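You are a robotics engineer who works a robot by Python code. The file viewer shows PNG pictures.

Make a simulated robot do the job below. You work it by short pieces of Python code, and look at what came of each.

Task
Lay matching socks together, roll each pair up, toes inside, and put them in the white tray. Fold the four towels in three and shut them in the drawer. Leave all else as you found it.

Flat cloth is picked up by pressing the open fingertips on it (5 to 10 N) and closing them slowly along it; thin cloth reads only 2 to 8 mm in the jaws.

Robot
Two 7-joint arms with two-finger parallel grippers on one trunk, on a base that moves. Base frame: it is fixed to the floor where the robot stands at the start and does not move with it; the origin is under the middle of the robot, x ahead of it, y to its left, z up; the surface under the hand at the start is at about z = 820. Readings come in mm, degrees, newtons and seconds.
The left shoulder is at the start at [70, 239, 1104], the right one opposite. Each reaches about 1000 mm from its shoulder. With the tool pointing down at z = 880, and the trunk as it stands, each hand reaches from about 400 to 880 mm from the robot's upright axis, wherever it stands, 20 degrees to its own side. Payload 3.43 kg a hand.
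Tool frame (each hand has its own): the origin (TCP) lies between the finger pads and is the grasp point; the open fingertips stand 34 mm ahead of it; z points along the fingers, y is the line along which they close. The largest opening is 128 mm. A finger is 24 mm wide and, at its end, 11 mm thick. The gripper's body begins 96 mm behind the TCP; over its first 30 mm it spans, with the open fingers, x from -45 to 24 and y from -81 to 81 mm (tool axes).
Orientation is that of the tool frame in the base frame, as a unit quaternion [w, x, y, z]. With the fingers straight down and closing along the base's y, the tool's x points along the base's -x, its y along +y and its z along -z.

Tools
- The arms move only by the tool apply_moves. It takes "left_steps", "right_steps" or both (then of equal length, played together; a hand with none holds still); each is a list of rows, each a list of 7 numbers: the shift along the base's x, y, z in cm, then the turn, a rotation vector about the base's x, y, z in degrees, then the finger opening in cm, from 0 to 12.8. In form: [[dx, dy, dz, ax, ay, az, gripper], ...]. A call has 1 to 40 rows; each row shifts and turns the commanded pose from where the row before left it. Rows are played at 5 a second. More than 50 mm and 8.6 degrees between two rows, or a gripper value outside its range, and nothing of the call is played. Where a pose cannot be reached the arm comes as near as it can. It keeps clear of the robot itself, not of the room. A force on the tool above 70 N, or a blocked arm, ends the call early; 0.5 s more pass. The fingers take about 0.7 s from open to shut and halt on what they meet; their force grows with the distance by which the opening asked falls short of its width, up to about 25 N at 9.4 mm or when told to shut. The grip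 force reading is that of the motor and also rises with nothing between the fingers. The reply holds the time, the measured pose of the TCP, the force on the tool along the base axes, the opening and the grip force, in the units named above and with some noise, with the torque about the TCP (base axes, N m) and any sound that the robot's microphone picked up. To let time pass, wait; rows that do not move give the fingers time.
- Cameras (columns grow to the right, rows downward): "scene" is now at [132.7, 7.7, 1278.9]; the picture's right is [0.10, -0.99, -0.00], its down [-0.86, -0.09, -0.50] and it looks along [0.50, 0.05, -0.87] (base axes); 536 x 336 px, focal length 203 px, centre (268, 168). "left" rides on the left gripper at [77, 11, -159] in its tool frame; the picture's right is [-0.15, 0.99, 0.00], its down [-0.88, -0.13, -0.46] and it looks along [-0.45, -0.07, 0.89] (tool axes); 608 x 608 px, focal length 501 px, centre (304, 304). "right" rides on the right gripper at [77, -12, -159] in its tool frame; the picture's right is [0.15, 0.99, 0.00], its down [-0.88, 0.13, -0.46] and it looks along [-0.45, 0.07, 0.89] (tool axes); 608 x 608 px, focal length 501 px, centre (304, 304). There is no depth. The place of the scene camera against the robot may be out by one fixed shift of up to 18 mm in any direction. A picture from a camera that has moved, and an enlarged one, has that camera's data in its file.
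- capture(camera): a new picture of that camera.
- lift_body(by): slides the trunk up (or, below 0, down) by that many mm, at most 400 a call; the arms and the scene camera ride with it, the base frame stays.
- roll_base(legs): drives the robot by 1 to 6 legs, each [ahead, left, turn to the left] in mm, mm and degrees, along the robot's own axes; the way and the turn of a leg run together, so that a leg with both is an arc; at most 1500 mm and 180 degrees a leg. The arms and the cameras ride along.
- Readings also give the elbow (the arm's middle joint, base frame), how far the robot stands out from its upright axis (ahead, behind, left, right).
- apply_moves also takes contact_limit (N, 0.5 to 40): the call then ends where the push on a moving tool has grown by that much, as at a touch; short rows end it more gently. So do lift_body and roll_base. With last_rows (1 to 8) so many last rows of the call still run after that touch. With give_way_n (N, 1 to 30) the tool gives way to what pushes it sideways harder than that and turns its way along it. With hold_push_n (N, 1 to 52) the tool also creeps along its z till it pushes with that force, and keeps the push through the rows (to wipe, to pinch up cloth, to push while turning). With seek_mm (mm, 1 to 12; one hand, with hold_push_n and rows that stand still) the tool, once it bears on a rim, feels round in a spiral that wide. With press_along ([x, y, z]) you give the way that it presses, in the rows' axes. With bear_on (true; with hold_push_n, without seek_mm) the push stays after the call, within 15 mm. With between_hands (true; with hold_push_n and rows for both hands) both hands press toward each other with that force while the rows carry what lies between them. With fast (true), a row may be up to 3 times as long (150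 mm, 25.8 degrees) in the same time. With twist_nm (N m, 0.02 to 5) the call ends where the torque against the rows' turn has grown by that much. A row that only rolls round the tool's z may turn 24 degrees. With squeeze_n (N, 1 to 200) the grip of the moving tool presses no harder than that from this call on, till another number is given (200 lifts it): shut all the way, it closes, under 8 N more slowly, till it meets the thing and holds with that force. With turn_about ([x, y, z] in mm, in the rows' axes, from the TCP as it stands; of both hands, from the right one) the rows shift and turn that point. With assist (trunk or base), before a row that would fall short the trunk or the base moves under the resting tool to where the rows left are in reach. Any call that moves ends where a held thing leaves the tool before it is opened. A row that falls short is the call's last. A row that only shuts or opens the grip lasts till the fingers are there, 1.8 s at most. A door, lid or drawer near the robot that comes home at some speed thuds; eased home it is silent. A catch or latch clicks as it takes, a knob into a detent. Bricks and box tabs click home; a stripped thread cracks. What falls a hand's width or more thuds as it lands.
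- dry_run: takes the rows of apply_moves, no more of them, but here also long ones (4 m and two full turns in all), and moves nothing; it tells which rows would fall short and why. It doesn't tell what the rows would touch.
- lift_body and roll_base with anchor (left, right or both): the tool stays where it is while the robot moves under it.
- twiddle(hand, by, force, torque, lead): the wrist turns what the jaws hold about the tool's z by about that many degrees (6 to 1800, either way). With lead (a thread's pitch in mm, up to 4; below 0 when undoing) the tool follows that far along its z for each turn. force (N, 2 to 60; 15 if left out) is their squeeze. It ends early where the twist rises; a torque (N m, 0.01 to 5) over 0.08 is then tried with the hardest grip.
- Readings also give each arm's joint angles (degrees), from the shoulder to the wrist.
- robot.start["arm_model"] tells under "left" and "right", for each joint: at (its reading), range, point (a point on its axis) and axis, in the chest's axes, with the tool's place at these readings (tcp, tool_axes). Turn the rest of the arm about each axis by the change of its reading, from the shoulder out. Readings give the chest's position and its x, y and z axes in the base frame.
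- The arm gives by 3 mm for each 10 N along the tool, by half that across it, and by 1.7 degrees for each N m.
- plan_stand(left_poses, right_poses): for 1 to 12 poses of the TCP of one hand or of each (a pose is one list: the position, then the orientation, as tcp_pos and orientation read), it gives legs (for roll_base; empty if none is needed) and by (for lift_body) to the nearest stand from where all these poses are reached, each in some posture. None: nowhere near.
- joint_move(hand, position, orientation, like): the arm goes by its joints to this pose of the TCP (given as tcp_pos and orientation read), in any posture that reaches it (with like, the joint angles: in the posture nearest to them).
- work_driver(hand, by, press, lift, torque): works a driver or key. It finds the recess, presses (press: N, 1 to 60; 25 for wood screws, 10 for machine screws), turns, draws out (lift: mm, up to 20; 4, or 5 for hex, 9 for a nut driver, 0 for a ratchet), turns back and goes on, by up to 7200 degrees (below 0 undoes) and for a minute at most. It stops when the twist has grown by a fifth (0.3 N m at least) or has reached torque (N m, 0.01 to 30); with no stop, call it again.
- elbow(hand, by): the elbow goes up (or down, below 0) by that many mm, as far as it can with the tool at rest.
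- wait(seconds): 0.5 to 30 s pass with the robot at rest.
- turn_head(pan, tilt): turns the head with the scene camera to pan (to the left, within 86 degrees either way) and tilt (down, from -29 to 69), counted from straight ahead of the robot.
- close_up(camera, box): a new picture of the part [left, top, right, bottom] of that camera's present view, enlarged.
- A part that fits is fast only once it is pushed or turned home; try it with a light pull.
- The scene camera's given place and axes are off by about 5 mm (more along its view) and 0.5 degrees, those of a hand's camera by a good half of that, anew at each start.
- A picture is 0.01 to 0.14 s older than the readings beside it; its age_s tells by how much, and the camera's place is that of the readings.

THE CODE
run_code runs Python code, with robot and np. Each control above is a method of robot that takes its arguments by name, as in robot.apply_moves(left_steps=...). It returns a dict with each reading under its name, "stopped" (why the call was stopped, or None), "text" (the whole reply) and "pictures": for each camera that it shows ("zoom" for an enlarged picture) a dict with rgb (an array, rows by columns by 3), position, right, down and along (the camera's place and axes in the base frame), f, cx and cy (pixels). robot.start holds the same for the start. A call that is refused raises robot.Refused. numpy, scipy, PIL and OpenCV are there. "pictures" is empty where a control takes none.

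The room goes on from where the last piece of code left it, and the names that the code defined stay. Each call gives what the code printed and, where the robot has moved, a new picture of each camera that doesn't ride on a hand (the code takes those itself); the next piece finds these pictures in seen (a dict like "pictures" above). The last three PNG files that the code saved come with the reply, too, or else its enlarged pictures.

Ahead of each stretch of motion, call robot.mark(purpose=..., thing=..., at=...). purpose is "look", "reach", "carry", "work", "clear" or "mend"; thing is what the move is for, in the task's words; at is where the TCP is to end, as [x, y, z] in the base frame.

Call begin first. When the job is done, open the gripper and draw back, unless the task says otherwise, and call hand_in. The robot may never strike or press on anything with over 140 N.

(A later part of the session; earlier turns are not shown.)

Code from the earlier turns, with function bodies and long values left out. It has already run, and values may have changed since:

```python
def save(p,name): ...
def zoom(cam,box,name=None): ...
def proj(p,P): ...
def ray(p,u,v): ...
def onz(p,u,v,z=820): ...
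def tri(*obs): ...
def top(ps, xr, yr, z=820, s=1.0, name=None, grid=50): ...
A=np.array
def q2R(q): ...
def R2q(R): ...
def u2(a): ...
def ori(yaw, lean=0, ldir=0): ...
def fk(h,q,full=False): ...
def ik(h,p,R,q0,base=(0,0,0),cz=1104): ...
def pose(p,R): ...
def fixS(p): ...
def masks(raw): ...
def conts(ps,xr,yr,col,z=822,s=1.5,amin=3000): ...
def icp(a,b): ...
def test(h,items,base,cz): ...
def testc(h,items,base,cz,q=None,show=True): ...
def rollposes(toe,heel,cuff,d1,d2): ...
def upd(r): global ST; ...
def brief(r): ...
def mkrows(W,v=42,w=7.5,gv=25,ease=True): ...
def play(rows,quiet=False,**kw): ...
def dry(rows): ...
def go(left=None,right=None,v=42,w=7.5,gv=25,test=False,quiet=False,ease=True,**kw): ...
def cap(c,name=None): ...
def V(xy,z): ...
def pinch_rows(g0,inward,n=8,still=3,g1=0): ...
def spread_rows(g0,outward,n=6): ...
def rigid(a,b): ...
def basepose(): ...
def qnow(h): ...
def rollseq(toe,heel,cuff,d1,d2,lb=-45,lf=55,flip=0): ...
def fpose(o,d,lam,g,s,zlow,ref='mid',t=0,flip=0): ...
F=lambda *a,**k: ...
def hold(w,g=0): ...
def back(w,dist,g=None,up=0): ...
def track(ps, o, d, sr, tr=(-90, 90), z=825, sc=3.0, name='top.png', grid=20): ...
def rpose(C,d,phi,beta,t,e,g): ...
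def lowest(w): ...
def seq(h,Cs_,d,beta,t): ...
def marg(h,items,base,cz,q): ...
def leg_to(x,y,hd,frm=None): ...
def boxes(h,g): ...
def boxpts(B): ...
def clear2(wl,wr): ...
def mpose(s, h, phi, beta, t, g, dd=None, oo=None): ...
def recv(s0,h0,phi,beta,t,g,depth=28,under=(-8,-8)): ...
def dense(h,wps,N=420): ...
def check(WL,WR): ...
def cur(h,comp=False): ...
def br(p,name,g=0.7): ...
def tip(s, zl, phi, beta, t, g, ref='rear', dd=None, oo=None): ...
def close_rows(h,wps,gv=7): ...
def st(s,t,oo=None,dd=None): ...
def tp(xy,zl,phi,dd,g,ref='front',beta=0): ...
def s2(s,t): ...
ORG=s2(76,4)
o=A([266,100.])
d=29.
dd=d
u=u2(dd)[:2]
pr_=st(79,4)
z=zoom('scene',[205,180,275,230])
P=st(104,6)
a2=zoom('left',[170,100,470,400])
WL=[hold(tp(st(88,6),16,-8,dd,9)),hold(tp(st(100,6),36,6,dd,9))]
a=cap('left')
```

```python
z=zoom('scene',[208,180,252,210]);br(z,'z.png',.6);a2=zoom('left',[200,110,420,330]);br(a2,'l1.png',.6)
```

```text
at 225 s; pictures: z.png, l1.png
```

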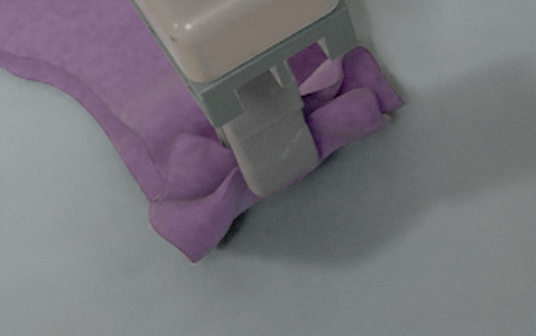

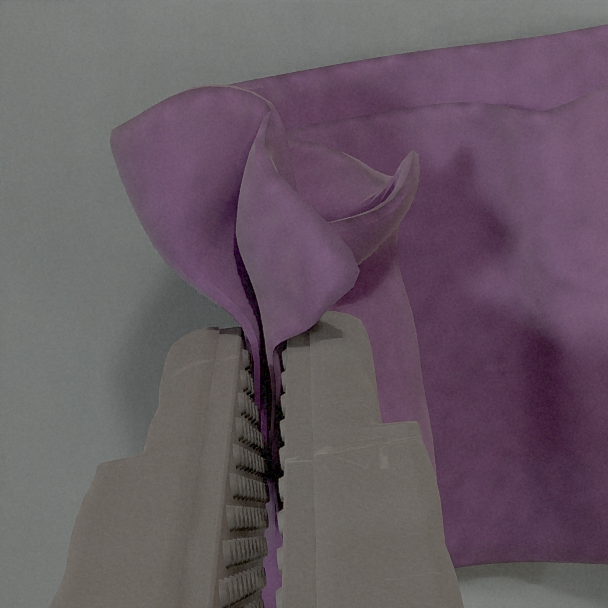

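```python
WL=[hold(tp(st(118,6),38,20,d+2,9)),hold(tp(st(134,7),28,34,d+4,9)),hold(tp(st(140,7),14,38,d+5,9))]
t=go(WL,None,test=True)
r=go(WL,None,v=12,w=6,quiet=True)
z=zoom('scene',[195,170,255,212]);br(z,'z0.png',.6)
dd=d+5;u=u2(dd)[:2];pr_=st(136,7)
WL=[tp(pr_,14,20,dd,24,'rear'),tp(pr_,13,2,dd,50,'rear')]
r=go(WL,None,v=14,w=6,gv=12,quiet=True)
a2=zoom('left',[170,100,470,400]);br(a2,'l0.png',.6)
WL=[tp(pr_+u*3,30,0,dd,50,'rear'),tp(pr_-u*25,40,-10,dd,52,'rear')]
r=go(WL,None,v=14,w=6,gv=12)
a=cap('left')
track([a],o,d,(40,300),(-70,130),z=831)
```

```text
DRY 6 every row is in reach
t=234.3 stop=None 
 left p=[377.3, 169.2, 900.3] F=[0.0, -0.2, -0.2] gap=53.2 gf=0.0 q=[72, 33, -110, 116, 54, -78, 43]
 right p=[345.0, -299.3, 1009.9] F=[0.0, 0.8, -0.7] gap=59.8 gf=0.2 q=[86, 57, -108, 119, -103, 72, -59]
 !left joints allow a turn about the tool's z of: [230.0, -170.0]
at 234 s; pictures: scene, z0.png, l0.png, top.png
```

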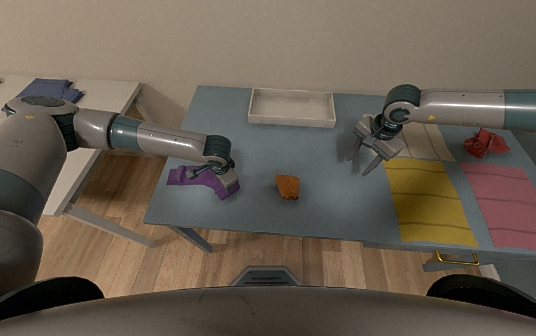

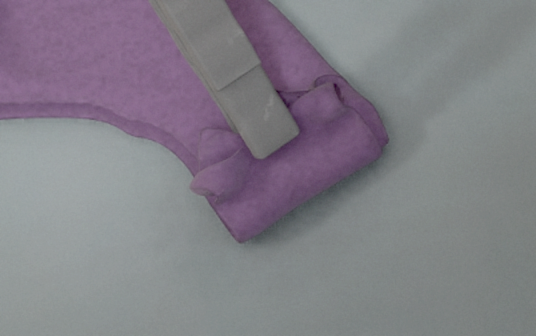

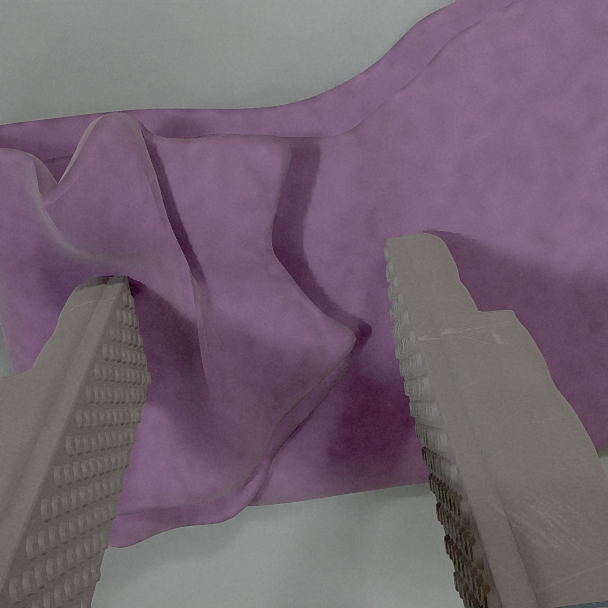

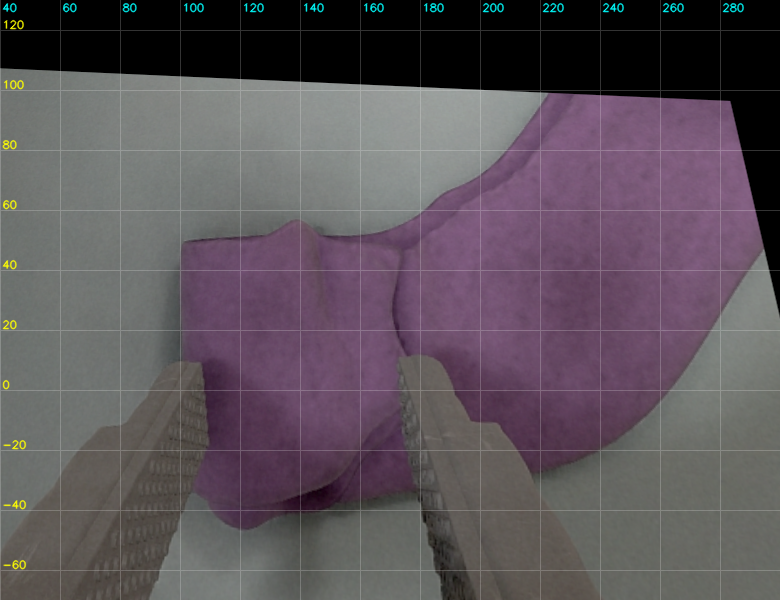

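```python
dd=d;u=u2(dd)[:2];P=st(130,7)
r=go([tp(P-u*39,16,-16,dd,42,'rear'),tp(P-u*39,0.8,-15,dd,41,'rear')],None,v=14,w=6,quiet=True)
a2=zoom('left',[170,100,470,400]);br(a2,'l0.png',.6)
r=play(close_rows('left',[tp(P-u*24,0.8,-17,dd,26,'rear'),tp(P-u*10,1.2,-16,dd,11,'rear')],gv=7),hold_push_n=5)
a2=zoom('left',[170,100,470,400]);br(a2,'l1.png',.6)
WL=[hold(tp(st(127,7),18,-8,dd,9)),hold(tp(st(140,8),35,6,dd+2,9))]
r=go(WL,None,v=12,w=6)
a2=zoom('left',[170,100,470,400]);br(a2,'l2.png',.6)
```

```text
t=237.4 stop=None 
 left p=[363.7, 162.3, 858.9] F=[-1.6, -1.7, 5.6] gap=6.6 gf=15.0 q=[68, 29, -115, 115, 43, -80, 46]
 right p=[344.7, -299.5, 1009.8] F=[0.1, 0.6, -0.8] gap=59.8 gf=0.0 q=[86, 57, -108, 118, -103, 72, -59]
 !left joints allow a turn about the tool's z of: [240.0, -220.0]
t=239.1 stop=None 
 left p=[384.1, 174.7, 892.5] F=[-0.2, 0.2, 0.0] gap=6.6 gf=15.0 q=[72, 37, -108, 107, 72, -66, 22]
 right p=[345.0, -299.1, 1010.0] F=[0.0, 0.6, -0.8] gap=59.8 gf=0.1 q=[86, 57, -108, 119, -103, 72, -59]
 !left joints allow a turn about the tool's z of: [200.0, -160.0]
at 239 s; pictures: scene, l0.png, l1.png, l2.png
```

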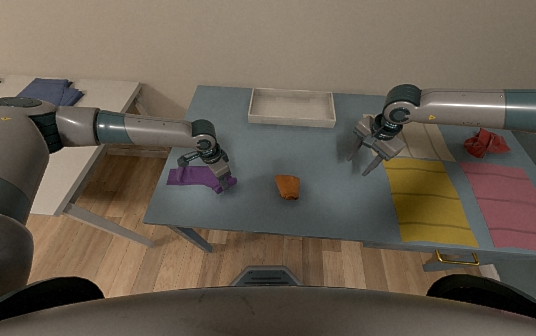

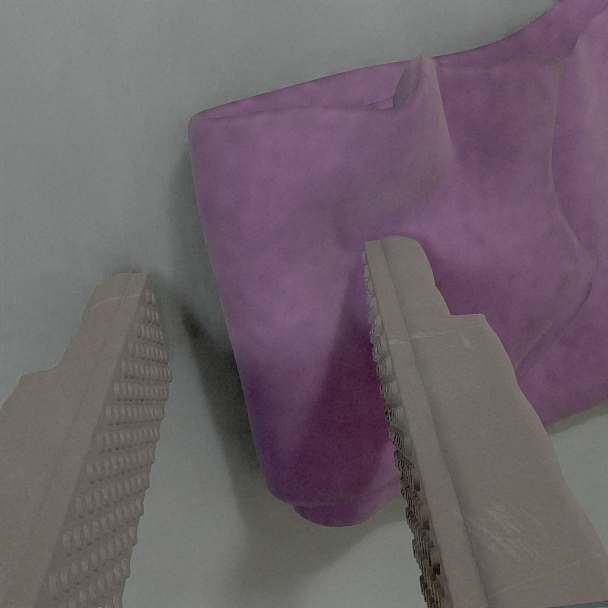

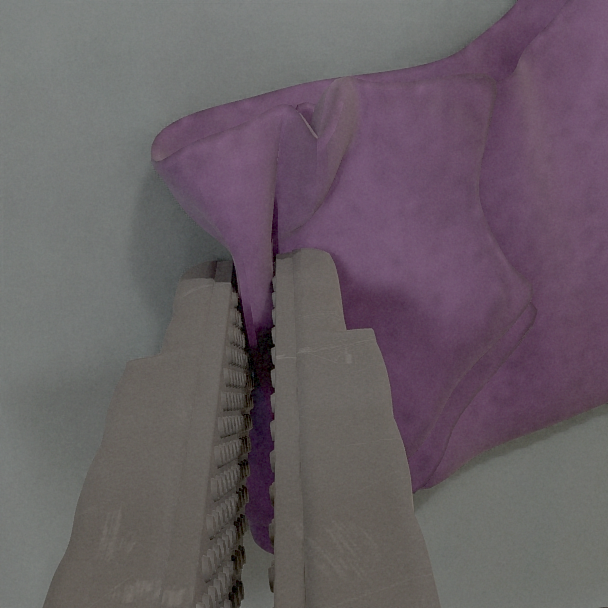

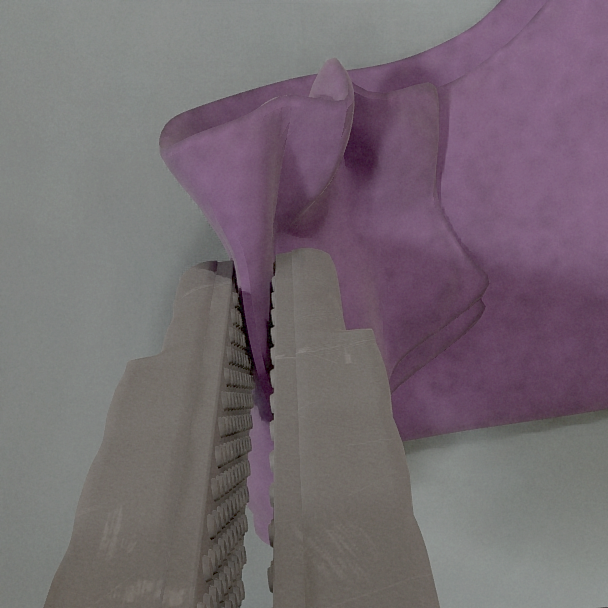

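```python
WL=[hold(tp(st(150,9),52,12,d+4,9)),hold(tp(st(172,12),46,24,d+8,9))]
r=go(WL,None,v=12,w=6,quiet=True)
a2=zoom('left',[170,100,470,400]);br(a2,'l0.png',.6)
WL=[hold(tp(st(188,15),32,34,d+11,9)),hold(tp(st(193,16),15,38,d+12,9))]
r=go(WL,None,v=12,w=6)
z=zoom('scene',[185,162,249,208]);br(z,'z0.png',.6);a2=zoom('left',[170,100,470,400]);br(a2,'l1.png',.6)
```

```text
t=243.2 stop=None 
 left p=[440.4, 218.9, 870.6] F=[-0.2, -0.1, 0.2] gap=6.6 gf=14.9 q=[63, 38, -95, 72, 115, -72, -21]
 right p=[345.0, -298.9, 1010.1] F=[0.2, 0.7, -0.7] gap=59.8 gf=0.1 q=[86, 58, -108, 119, -103, 72, -59]
 !left joints allow a turn about the tool's z of: [150.0, -210.0]
at 243 s; pictures: scene, l0.png, z0.png, l1.png
```

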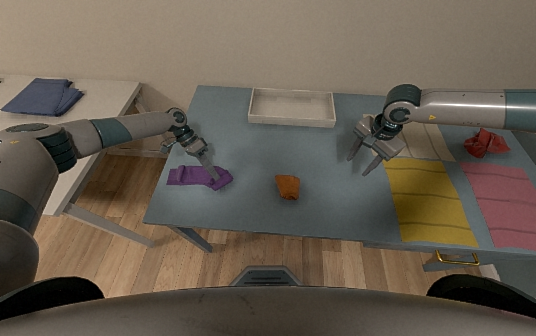

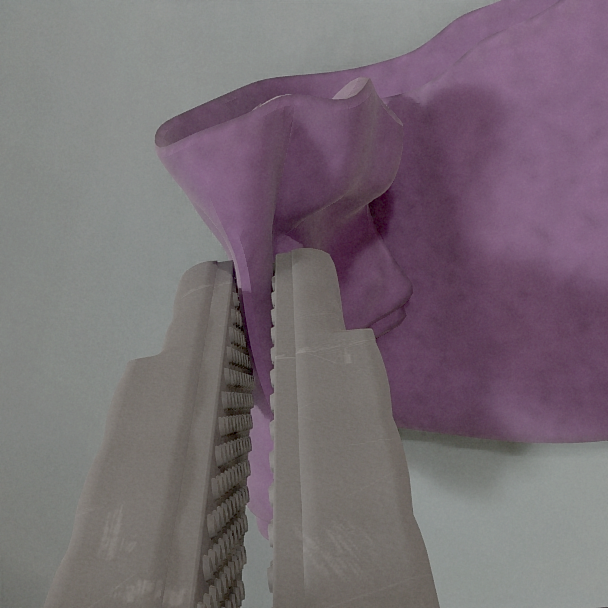

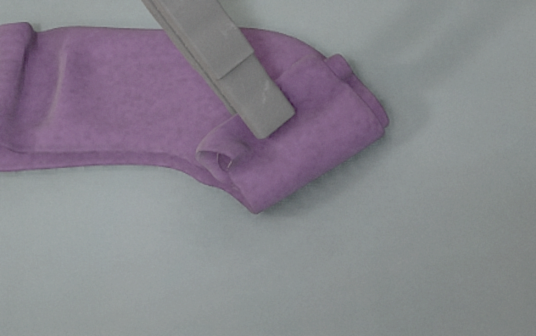

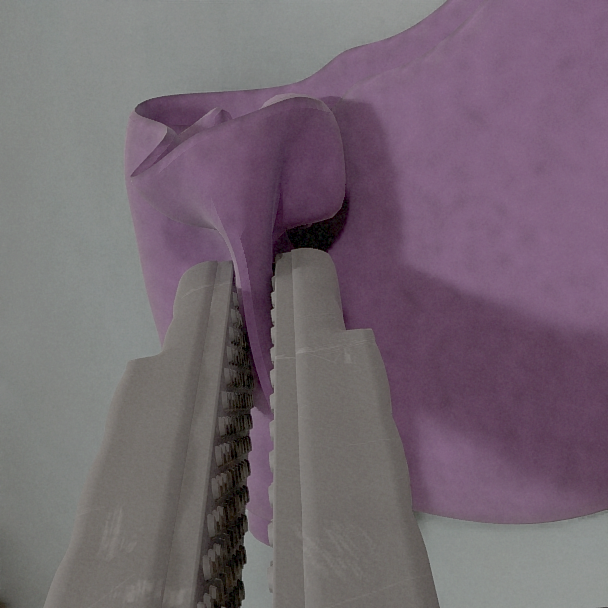

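```python
dd=d+12;u=u2(dd)[:2];pr_=st(193,16)-u*6
WL=[tp(pr_,16,20,dd,24,'rear'),tp(pr_,16,2,dd,50,'rear'),tp(pr_+u*2,34,0,dd,50,'rear'),tp(pr_-u*28,42,-10,dd,52,'rear')]
r=go(WL,None,v=14,w=6,gv=12)
a=cap('left');z=zoom('scene',[160,155,250,212]);br(z,'z.png',.6)
track([a],o,d,(100,360),(-60,160),z=832)
```

```text
t=246.1 stop=None 
 left p=[416.8, 198.3, 902.2] F=[0.7, -0.3, 0.2] gap=52.1 gf=0.0 q=[76, 34, -113, 111, 58, -73, 44]
 right p=[345.0, -299.3, 1009.9] F=[0.0, 1.0, -0.8] gap=59.8 gf=0.2 q=[86, 57, -108, 119, -103, 72, -59]
 !left joints allow a turn about the tool's z of: [230.0, -170.0]
at 246 s; pictures: scene, z.png, top.png
```

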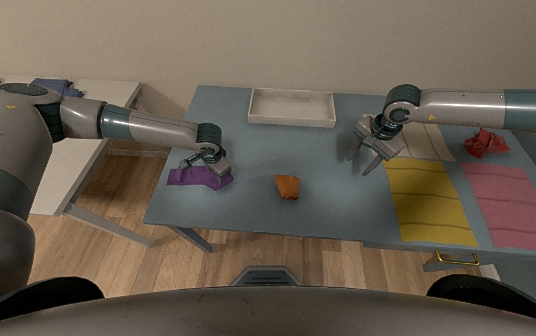

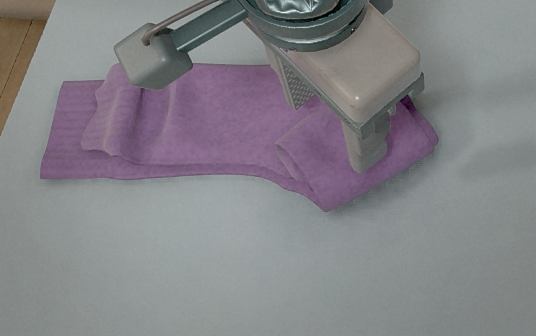

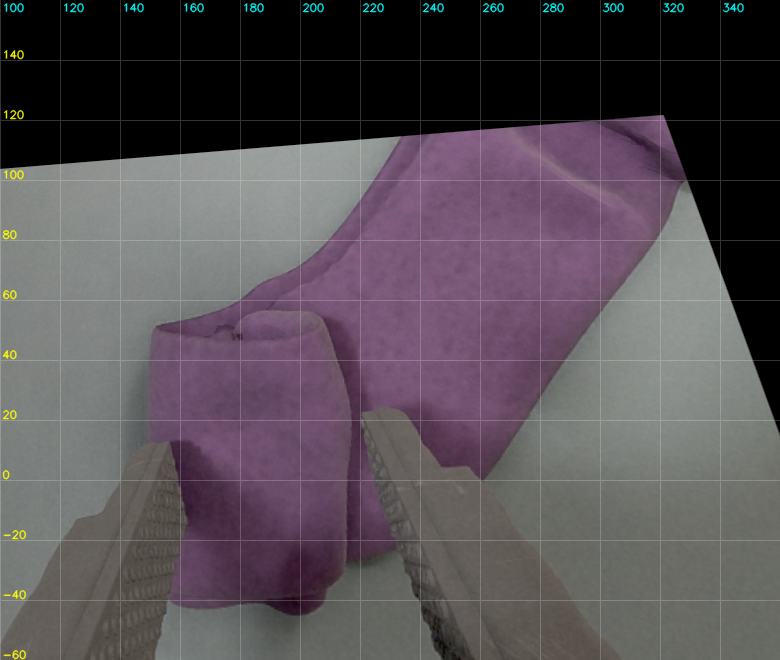

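```python
dd=d+2;u=u2(dd)[:2];P=st(185,5)
r=go([tp(P-u*42,18,-19,dd,46,'rear'),tp(P-u*42,0.8,-18,dd,45,'rear')],None,v=14,w=6,quiet=True)
r=play(close_rows('left',[tp(P-u*26,0.8,-20,dd,28,'rear'),tp(P-u*11,1.2,-19,dd,12,'rear')],gv=7),hold_push_n=5)
a2=zoom('left',[170,100,470,400]);br(a2,'l1.png',.6)
WL=[hold(tp(P+u*0,22,-8,dd+4,10)),hold(tp(st(202,14),46,6,dd+16,10))]
r=go(WL,None,v=12,w=6,quiet=True)
z=zoom('scene',[180,158,250,205]);br(z,'z0.png',.6)
WL=[hold(tp(st(225,31),48,20,d+36,10)),hold(tp(st(243,49),34,34,d+49,10)),hold(tp(st(249,56),19,40,d+54,10))]
t=go(WL,None,test=True)
if 'every row' in t: r=go(WL,None,v=12,w=6)
z=zoom('scene',[165,155,245,205]);br(z,'z1.png',.6)
```

```text
t=249.1 stop=None 
 left p=[410.3, 185.0, 863.4] F=[-1.4, -0.4, 5.4] gap=10.1 gf=24.4 q=[72, 29, -118, 110, 44, -76, 44]
 right p=[344.8, -299.3, 1009.9] F=[0.1, 1.0, -0.8] gap=59.8 gf=0.0 q=[86, 57, -108, 118, -103, 72, -59]
 !left joints allow a turn about the tool's z of: [230.0, -220.0]
DRY 8 every row is in reach
t=254.4 stop=None 
 left p=[458.2, 287.7, 874.8] F=[-0.3, -1.3, -0.6] gap=8.8 gf=20.9 q=[56, 55, -90, 84, 118, -47, 4]
 right p=[345.0, -298.4, 1010.2] F=[0.1, 0.9, -0.8] gap=59.8 gf=0.1 q=[86, 57, -108, 119, -103, 72, -59]
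 !left joints allow a turn about the tool's z of: [180.0, -190.0]
at 254 s; pictures: scene, l1.png, z0.png, z1.png
```

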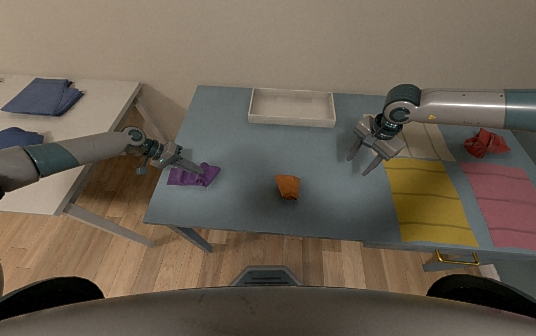

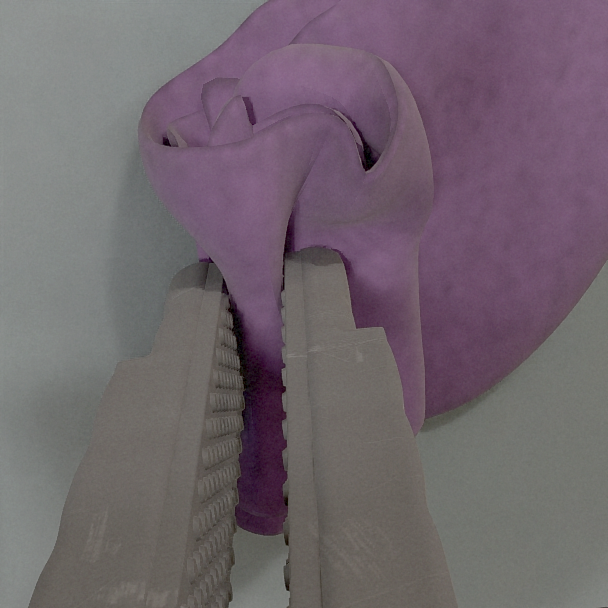

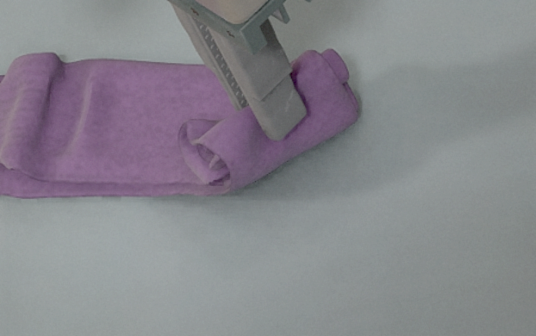

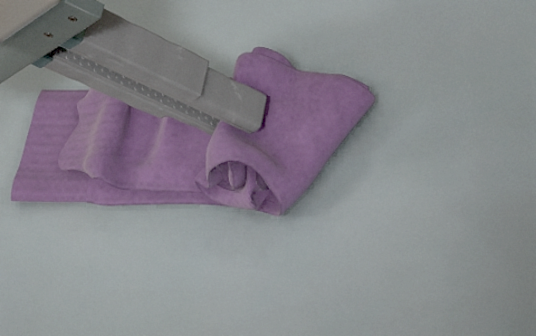

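```python
o2=st(253,67);d2=84.
dd=d+54;u=u2(dd)[:2];pr_=st(249,56)-u*8
WL=[tp(pr_,19,22,dd,28,'rear'),tp(pr_,18,4,dd,54,'rear'),tp(pr_+u*2,38,0,dd,56,'rear'),tp(pr_-u*35,50,-10,dd,62,'rear')]
r=go(WL,None,v=14,w=6,gv=12)
a=cap('left');z=zoom('scene',[160,152,240,205]);br(z,'z.png',.6)
track([a],o2,d2,(-110,150),(-90,90),z=836)
```

```text
t=257.7 stop=None 
 left p=[454.8, 249.8, 910.9] F=[0.3, 0.1, 0.4] gap=60.9 gf=0.1 q=[78, 37, -112, 102, 70, -74, 71]
 right p=[345.0, -299.1, 1010.0] F=[0.0, 0.8, -0.6] gap=59.8 gf=0.0 q=[86, 58, -108, 119, -103, 72, -59]
 !left joints allow a turn about the tool's z of: [250.0, -110.0]
at 258 s; pictures: scene, z.png, top.png
```

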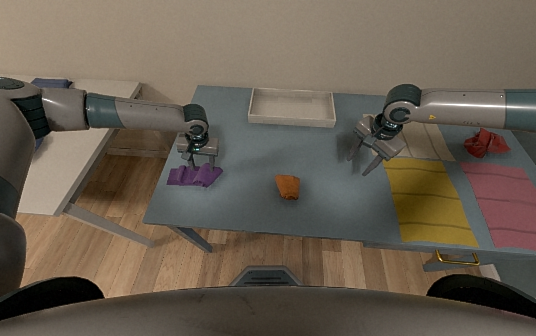

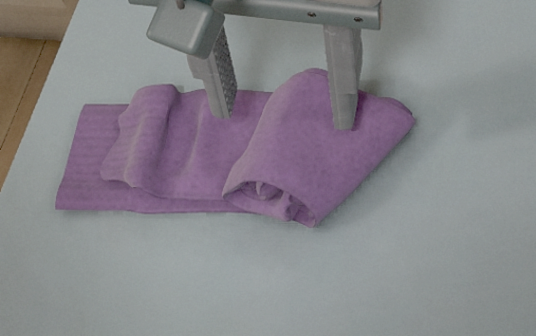

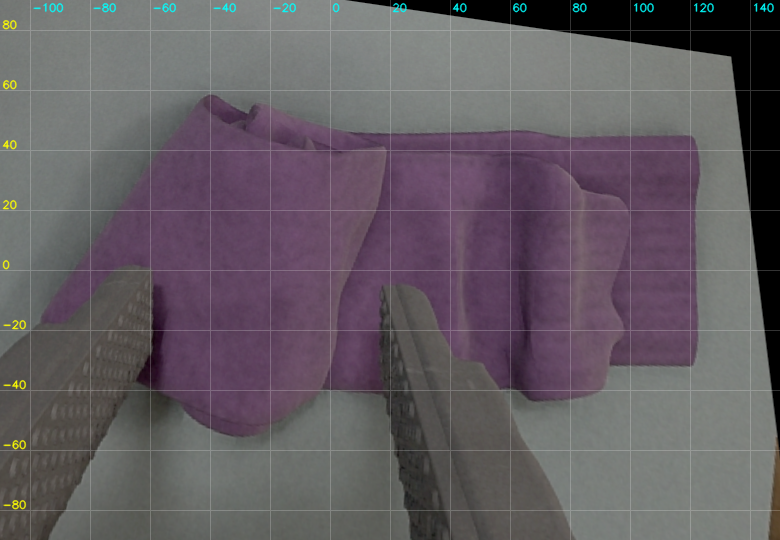

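```python
dd=d2-10;P=s2(-30,-15);u=u2(dd)[:2]
robot.mark(purpose='work',thing='purple socks',at=tp(s2(44,-12),22,44,d2+10,12)[0].round().tolist())
WL=[tp(P-u*74,26,-13,dd,76,'rear'),tp(P-u*74,1.0,-14,dd,76,'rear')]
r=go(WL,None,v=16,w=6,quiet=True)
r=play(close_rows('left',[tp(P-u*42,1.0,-21,dd,45,'rear'),tp(P-u*14,2,-22,dd,15,'rear')],gv=8),hold_push_n=5)
a2=zoom('left',[130,60,510,440]);br(a2,'l1.png',.6)
WL=[hold(tp(P+u*0,24,-8,dd+3,12)),hold(tp(s2(-12,-14),46,6,dd+9,12))]
r=go(WL,None,v=12,w=6,quiet=True)
z=zoom('scene',[160,152,240,205]);br(z,'z0.png',.6)
WL=[hold(tp(s2(14,-13),50,22,d2+4,12)),hold(tp(s2(36,-12),38,38,d2+8,12)),hold(tp(s2(43,-12),22,44,d2+10,12))]
t=go(WL,None,test=True)
if 'every row' in t: r=go(WL,None,v=12,w=6)
z=zoom('scene',[150,152,230,205]);br(z,'z1.png',.6)
```

```text
t=266.3 stop=None 
 left p=[461.0, 230.4, 862.7] F=[-1.1, -1.5, 4.7] gap=8.8 gf=10.0 q=[75, 27, -117, 95, 62, -78, 71]
 right p=[344.7, -299.6, 1010.0] F=[-0.1, 0.6, -0.8] gap=59.8 gf=0.1 q=[86, 57, -108, 119, -103, 72, -59]
 !left joints allow a turn about the tool's z of: [250.0, -180.0]
DRY 7 every row is in reach
t=271.3 stop=None 
 left p=[468.8, 341.3, 878.0] F=[0.2, -1.2, -1.3] gap=8.0 gf=8.0 q=[50, 60, -85, 82, 128, -44, 0]
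 right p=[345.0, -298.2, 1010.3] F=[-0.1, 0.5, -0.6] gap=59.8 gf=0.0 q=[86, 57, -108, 118, -103, 72, -59]
 !left joints allow a turn about the tool's z of: [180.0, -190.0]
at 271 s; pictures: scene, l1.png, z0.png, z1.png
```

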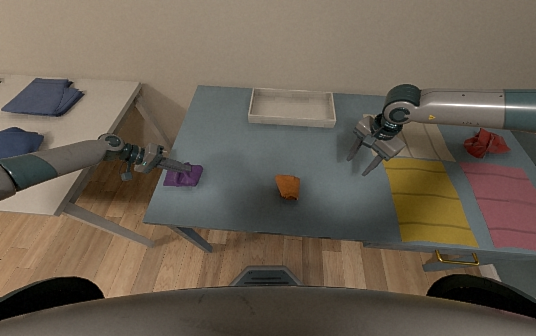

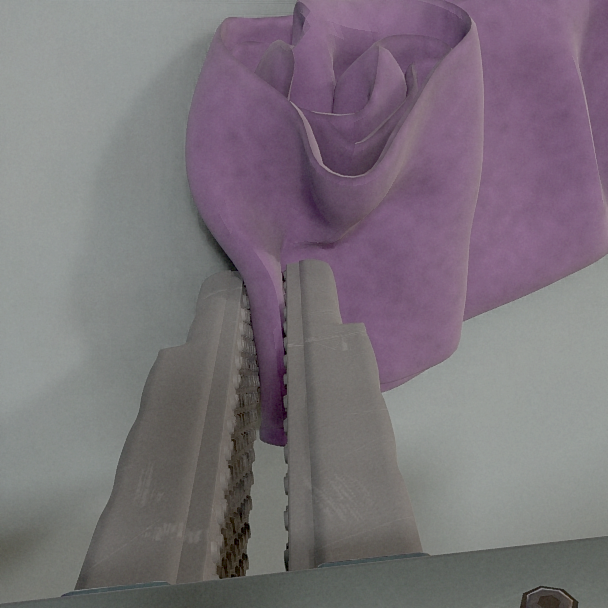

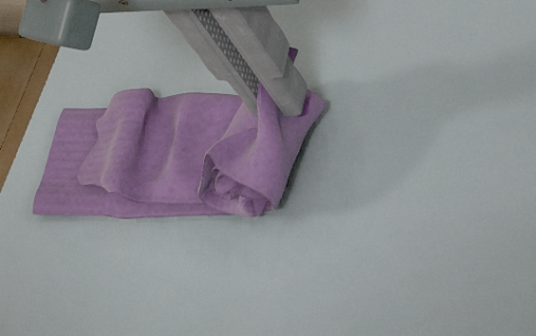

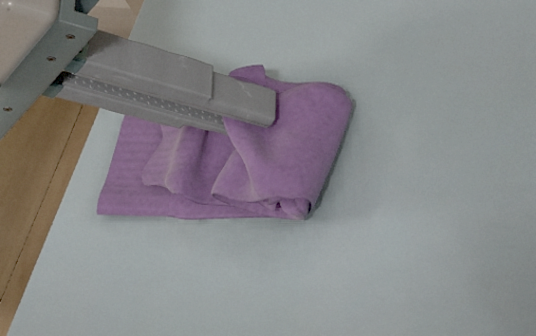

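```python
dd=d2+6;u=u2(dd)[:2];pr_=s2(43,-12)-u*8
WL=[tp(pr_,21,26,dd,30,'rear'),tp(pr_,20,6,dd,56,'rear'),tp(pr_+u*2,42,0,dd,58,'rear'),tp(s2(-10,-4),54,-10,d2,62,'rear')]
r=go(WL,None,v=14,w=6,gv=12)
a=cap('left');z=zoom('scene',[150,152,230,205]);br(z,'z.png',.6)
track([a],o2,d2,(-80,160),(-90,90),z=838)
```

```text
t=275.0 stop=None 
 left p=[461.2, 295.0, 914.9] F=[-0.2, 0.1, -0.1] gap=61.9 gf=0.0 q=[80, 42, -113, 102, 70, -71, 67]
 right p=[345.0, -299.0, 1010.1] F=[0.1, 0.9, -0.1] gap=59.8 gf=0.1 q=[86, 58, -108, 119, -103, 72, -59]
 !left joints allow a turn about the tool's z of: [240.0, -110.0]
at 275 s; pictures: scene, z.png, top.png
```

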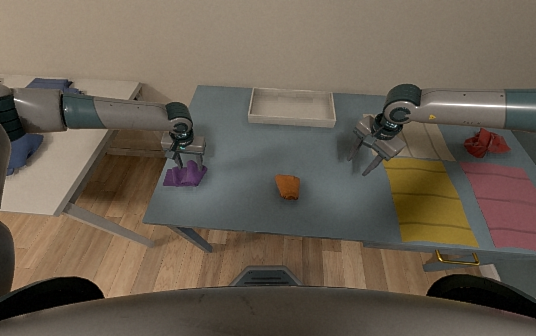

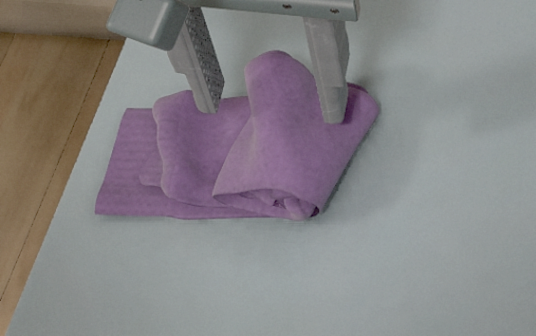

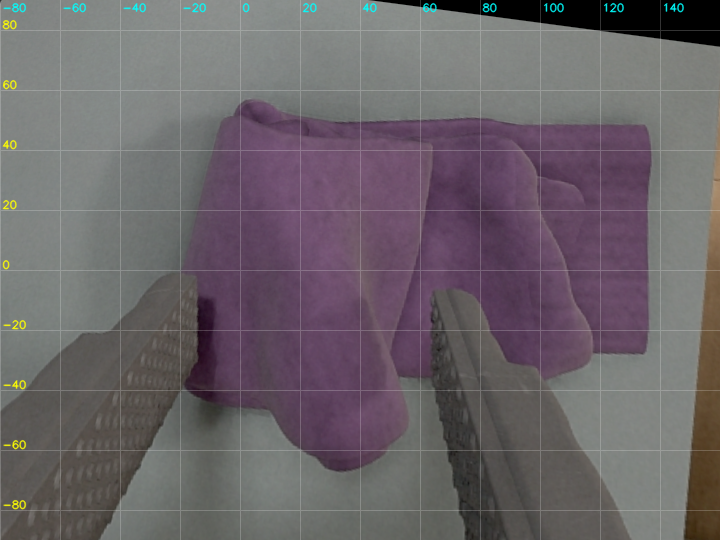

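```python
dd=d2-3;P=s2(22,0);u=u2(dd)[:2]
WL=[tp(P-u*50,28,-18,dd,56,'rear'),tp(P-u*50,1.0,-20,dd,55,'rear')]
r=go(WL,None,v=16,w=6,quiet=True)
r=play(close_rows('left',[tp(P-u*32,1.0,-24,dd,36,'rear'),tp(P-u*14,2,-24,dd,16,'rear')],gv=7),hold_push_n=5)
a2=zoom('left',[130,60,510,440]);br(a2,'l1.png',.6)
WL=[hold(tp(s2(2,0),16,-14,dd,12)),hold(tp(s2(2,0),32,-4,dd+1,12)),hold(tp(s2(22,0),48,8,dd+2,12))]
r=go(WL,None,v=12,w=6,quiet=True)
z=zoom('scene',[150,152,230,205]);br(z,'z0.png',.6)
WL=[hold(tp(s2(48,1),50,24,d2,12)),hold(tp(s2(70,1),36,40,d2+2,12)),hold(tp(s2(76,1),21,46,d2+3,12))]
t=go(WL,None,test=True)
if 'every row' in t: r=go(WL,None,v=12,w=6)
z=zoom('scene',[150,152,230,205]);br(z,'z1.png',.6)
```

```text
t=278.7 stop=None 
 left p=[453.5, 280.2, 866.1] F=[-0.3, -2.2, 4.8] gap=11.9 gf=25.0 q=[75, 31, -118, 97, 62, -80, 74]
 right p=[344.7, -299.5, 1009.9] F=[-0.1, 1.1, 0.0] gap=59.8 gf=0.0 q=[86, 58, -108, 119, -103, 72, -59]
 !left joints allow a turn about the tool's z of: [250.0, -140.0]
DRY 7 every row is in reach
t=284.2 stop=None 
 left p=[462.5, 376.4, 876.1] F=[-0.6, -1.2, -1.1] gap=10.8 gf=22.2 q=[52, 60, -87, 74, 136, -53, -15]
 right p=[345.0, -298.1, 1010.3] F=[0.0, 1.0, 0.3] gap=59.8 gf=0.1 q=[86, 57, -108, 118, -103, 72, -59]
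 !left joints allow a turn about the tool's z of: [160.0, -200.0]
at 284 s; pictures: scene, l1.png, z0.png, z1.png
```

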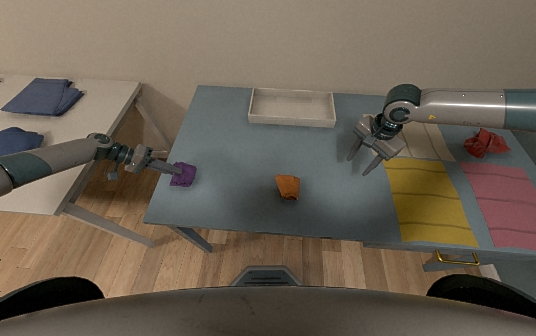

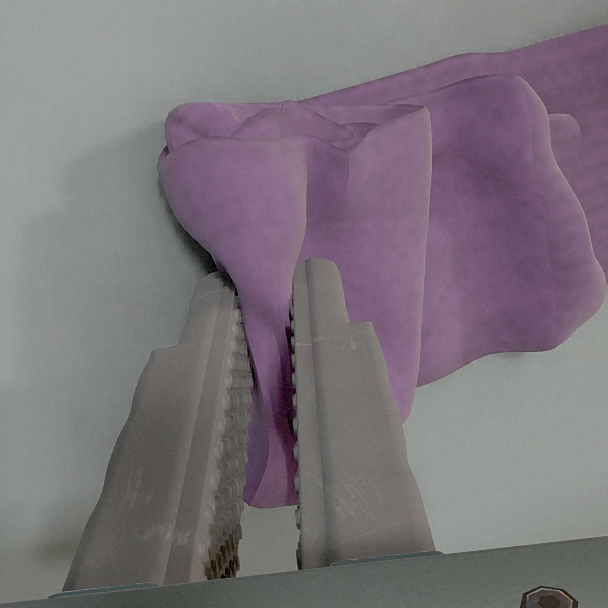

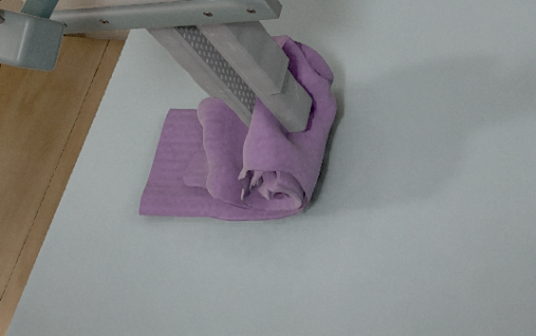

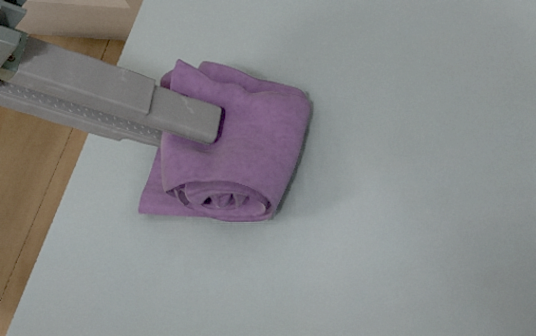

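```python
dd=d2+2;u=u2(dd)[:2];pr_=s2(76,1)-u*9
robot.mark(purpose='reach',thing='orange roll',at=V(ORG,858).round().tolist())
WL=[tp(pr_,20,28,dd,32,'rear'),tp(pr_,20,8,dd,60,'rear'),tp(pr_+u*2,44,2,dd,66,'rear'),tp(s2(68,2),52,0,d2,108,'mid')]
WR=[(A([350,-200,975.]),ori(-28),85),tp(ORG,50,0,81.5,112,'mid')]
t=go(WL,WR,test=True)
r=go(WL,WR,v=26,w=6,gv=14)
a=cap('left');b=cap('right');z=zoom('scene',[150,152,230,205]);br(z,'z.png',.6)
track([a],o2,d2,(-30,170),(-90,90),z=838,name='top.png');track([b],ORG,81.5,(-100,100),(-90,90),z=836,name='top2.png')
```

```text
DRY 10 every row is in reach
t=288.2 stop=None 
 left p=[459.9, 349.7, 907.1] F=[0.1, 0.6, -0.2] gap=108.1 gf=0.0 q=[77, 52, -111, 101, 75, -62, 53]
 right p=[358.4, -76.0, 904.7] F=[0.4, 0.8, -0.1] gap=113.0 gf=0.1 q=[76, 26, -112, 109, -113, 68, -88]
 !left joints allow a turn about the tool's z of: [230.0, -120.0]
 !right joints allow a turn about the tool's z of: [290.0, -90.0]
at 288 s; pictures: scene, z.png, top.png, top2.png
```

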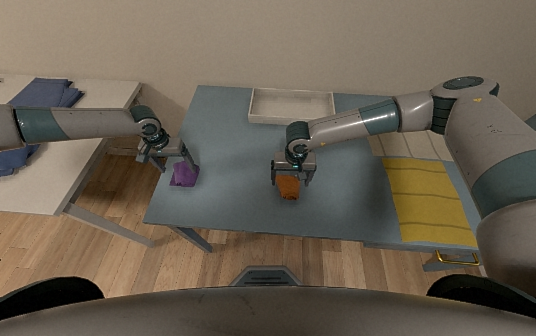

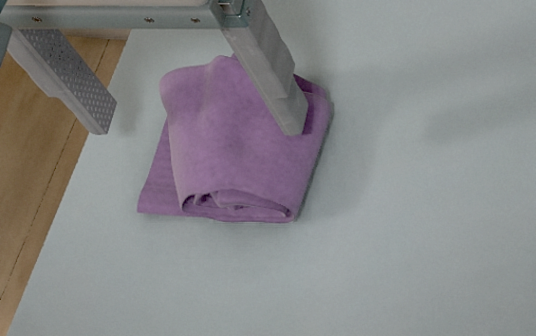

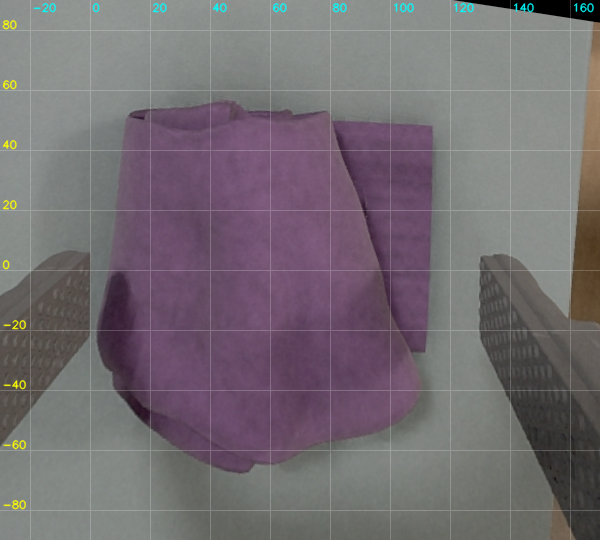

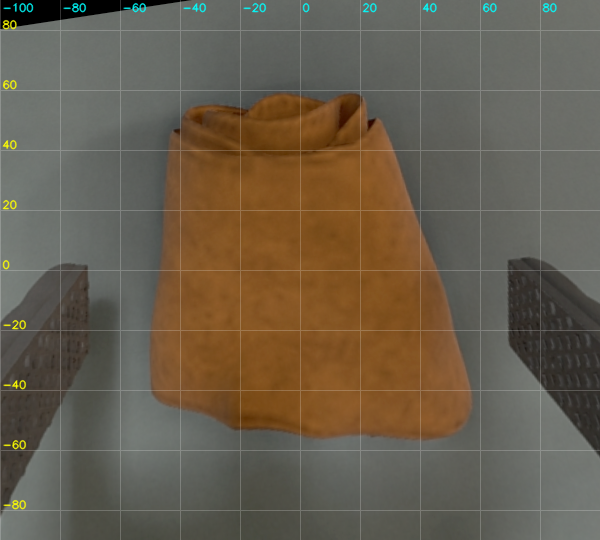

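```python
cP=s2(57,-3);cO=st(-1,-5,ORG,81.5)
r=go([tp(cP,22,0,d2+4,124,'mid'),tp(cP,1.5,0,d2+4,124,'mid')],[tp(cO,22,0,85,116,'mid'),tp(cO,1.5,0,85,116,'mid')],v=18,w=6,quiet=True)
cP2=s2(45,-3);cO2=st(-10,-5,ORG,81.5)
r=go([tp(cP2,1.5,0,d2+4,36,'mid')],[tp(cO2,1.5,0,85,36,'mid')],gv=10,ease=False)
a=zoom('left',[130,60,510,440]);br(a,'l1.png',.6);b=zoom('right',[100,60,480,440]);br(b,'r1.png',.7)
z=zoom('scene',[160,150,320,215]);br(z,'z.png',.7)
```

```text
t=291.7 stop=None 
 left p=[461.7, 325.7, 856.1] F=[0.2, 0.6, 1.1] gap=36.0 gf=3.1 q=[73, 47, -112, 96, 72, -58, 61]
 right p=[362.2, -85.4, 856.3] F=[0.2, 1.4, 1.0] gap=36.8 gf=1.3 q=[72, 25, -114, 103, -115, 64, -94]
 !left joints allow a turn about the tool's z of: [230.0, -120.0]
 !right joints allow a turn about the tool's z of: [310.0, -90.0]
at 292 s; pictures: scene, l1.png, r1.png, z.png
```

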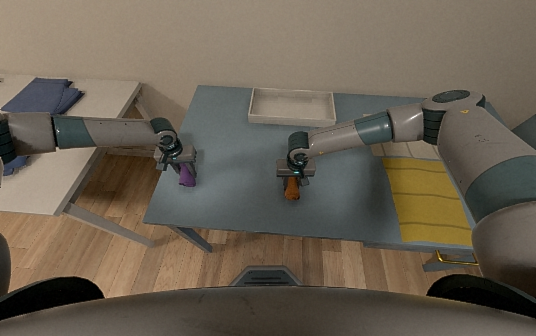

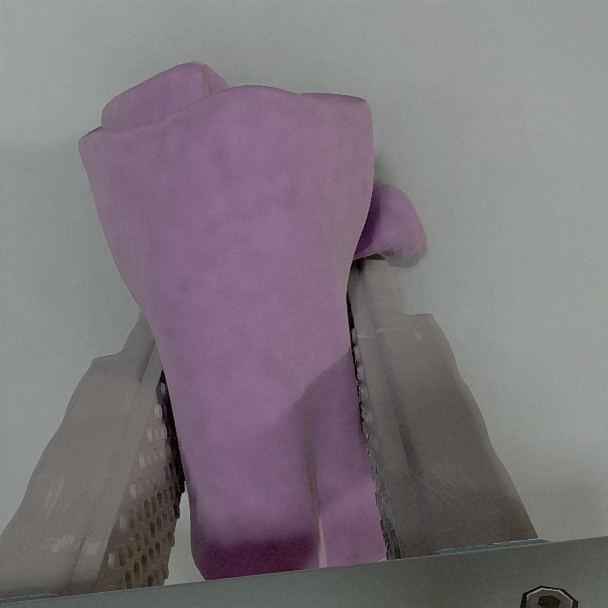

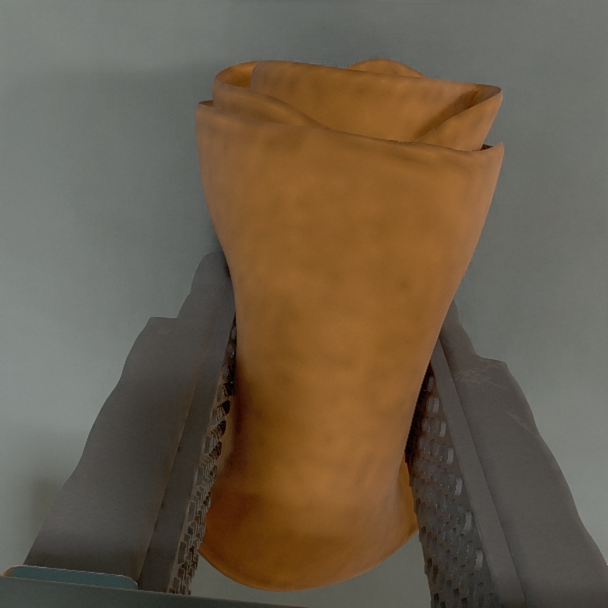

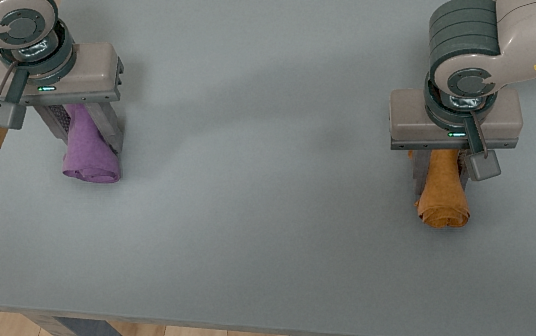

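```python
TC=A([800,-159.]);TD=79.3
tP=st(125,28,TC,TD);tO=st(-70,28,TC,TD);print(tP,tO)
robot.mark(purpose='carry',thing='rolled socks',at=V(tP,865).round().tolist())
r=go([(None,None,29)],[(None,None,27)],gv=5,quiet=False)
pl,pr=cur('left')[0],cur('right')[0]
r=go([(pl+[0,0,50],None,29),(pl+[30,-30,150],ori(-6),29)],[(pr+[0,0,50],None,27),(pr+[50,10,150],ori(-6),27)],v=26)
z=zoom('scene',[130,110,340,215]);br(z,'z.png',.7);a=cap('left');br(a,'l1.png');b=cap('right');br(b,'r1.png')
for h,t_ in (('left',tP),('right',tO)):
    print(ik(h,V(t_,1003),ori(TD-90,12,170),qnow(h),(-8,-100,-10),1388))
```

```text
[795.69516862 -30.9747352 ] [ 759.49017862 -222.58423053]
t=293.6 stop=None 
 left p=[461.5, 325.8, 856.4] F=[0.2, 0.4, 0.4] gap=30.8 gf=3.7 q=[73, 47, -112, 96, 72, -58, 60]
 right p=[361.8, -86.3, 856.5] F=[0.4, 1.4, 1.4] gap=28.0 gf=3.4 q=[72, 25, -114, 103, -115, 64, -94]
 !left joints allow a turn about the tool's z of: [230.0, -120.0]
 !right joints allow a turn about the tool's z of: [310.0, -90.0]
t=295.7 stop=None 
 left p=[492.2, 295.5, 1006.5] F=[-0.2, 0.4, -0.8] gap=30.4 gf=2.6 q=[87, 48, -108, 103, 83, -71, 56]
 right p=[412.2, -76.1, 1006.1] F=[-0.5, 1.6, -0.5] gap=27.6 gf=2.5 q=[86, 26, -107, 107, -100, 73, -98]
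 !left joints allow a turn about the tool's z of: [220.0, -110.0]
 !right joints allow a turn about the tool's z of: [280.0, -70.0]
(array([  83.14055174,   24.72298007, -103.86075915,   64.47287499,
         83.05840333,  -63.48095464,   42.76774887]), 0.002331098432194437)
(array([  81.71354878,    0.27906009, -103.36935491,   48.28900584,
        -96.86666616,   66.95237592, -127.51260962]), 0.005132928751774523)
at 296 s; pictures: scene, z.png, l1.png, r1.png
```

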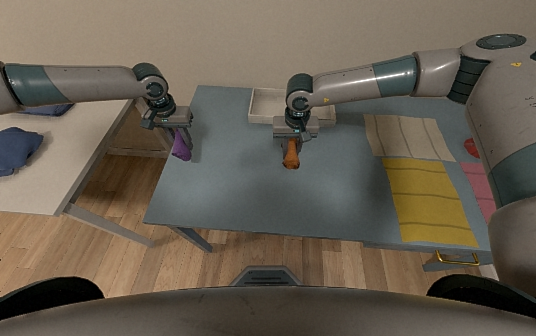

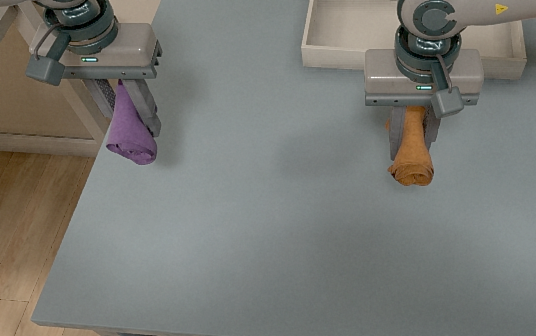

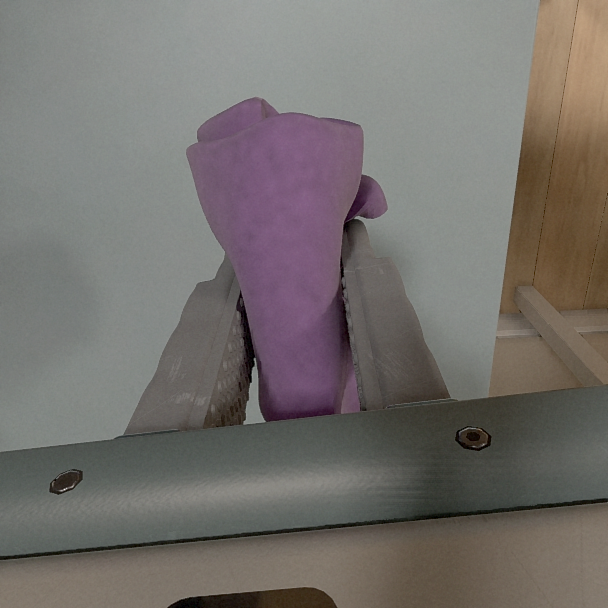

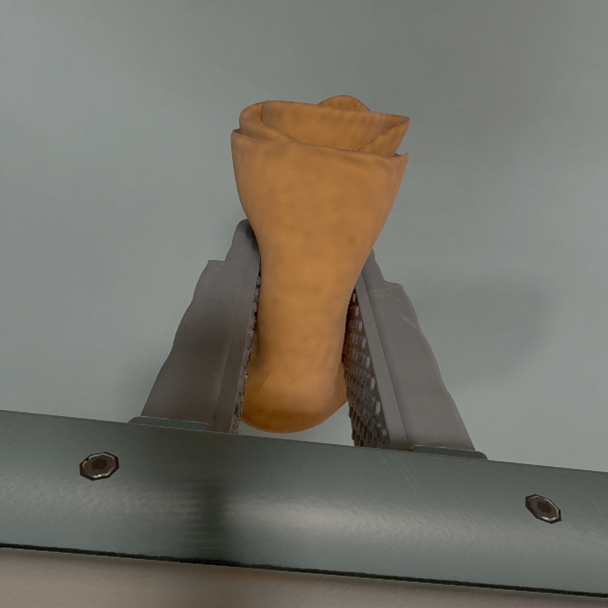

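```python
tP=st(115,22,TC,TD);tO=st(-110,22,TC,TD)
r=upd(robot.roll_base(legs=[leg_to(-12,-100,-10)]));print(basepose(),r['stopped'])
RT=ori(TD-90,7,170)
WL=[(V(tP,1030),RT,29)];WR=[(V(tO,1030),RT,27)]
check(WL,WR);t=go(WL,WR,test=True)
if 'every row' in t:
    r=go(WL,WR,v=36)
    a=cap('left');br(a,'l1.png');b=cap('right');br(b,'r1.png')
    track([a,b],TC,TD,(-240,240),(-130,130),z=875,sc=1.6,grid=40)
```

```text
(-10.4, -101.4, -10.3) None
hand clearance 63.0 lowest Lf,Lb,Rf,Rb [150.8 280.6 151.1 280.9]
DRY 7 every row is in reach
t=305.9 stop=None 
 left p=[799.0, -40.3, 1030.3] F=[-0.1, -0.4, -1.1] gap=30.1 gf=2.5 q=[85, 23, -102, 61, 88, -70, 39]
 right p=[757.4, -261.6, 1029.6] F=[0.3, 0.4, -0.6] gap=27.6 gf=2.3 q=[84, 3, -101, 48, -92, 72, -133]
 !left joints allow a turn about the tool's z of: [210.0, -130.0]
 !right joints allow a turn about the tool's z of: [300.0, -30.0]
at 306 s; pictures: scene, l1.png, r1.png, top.png
```

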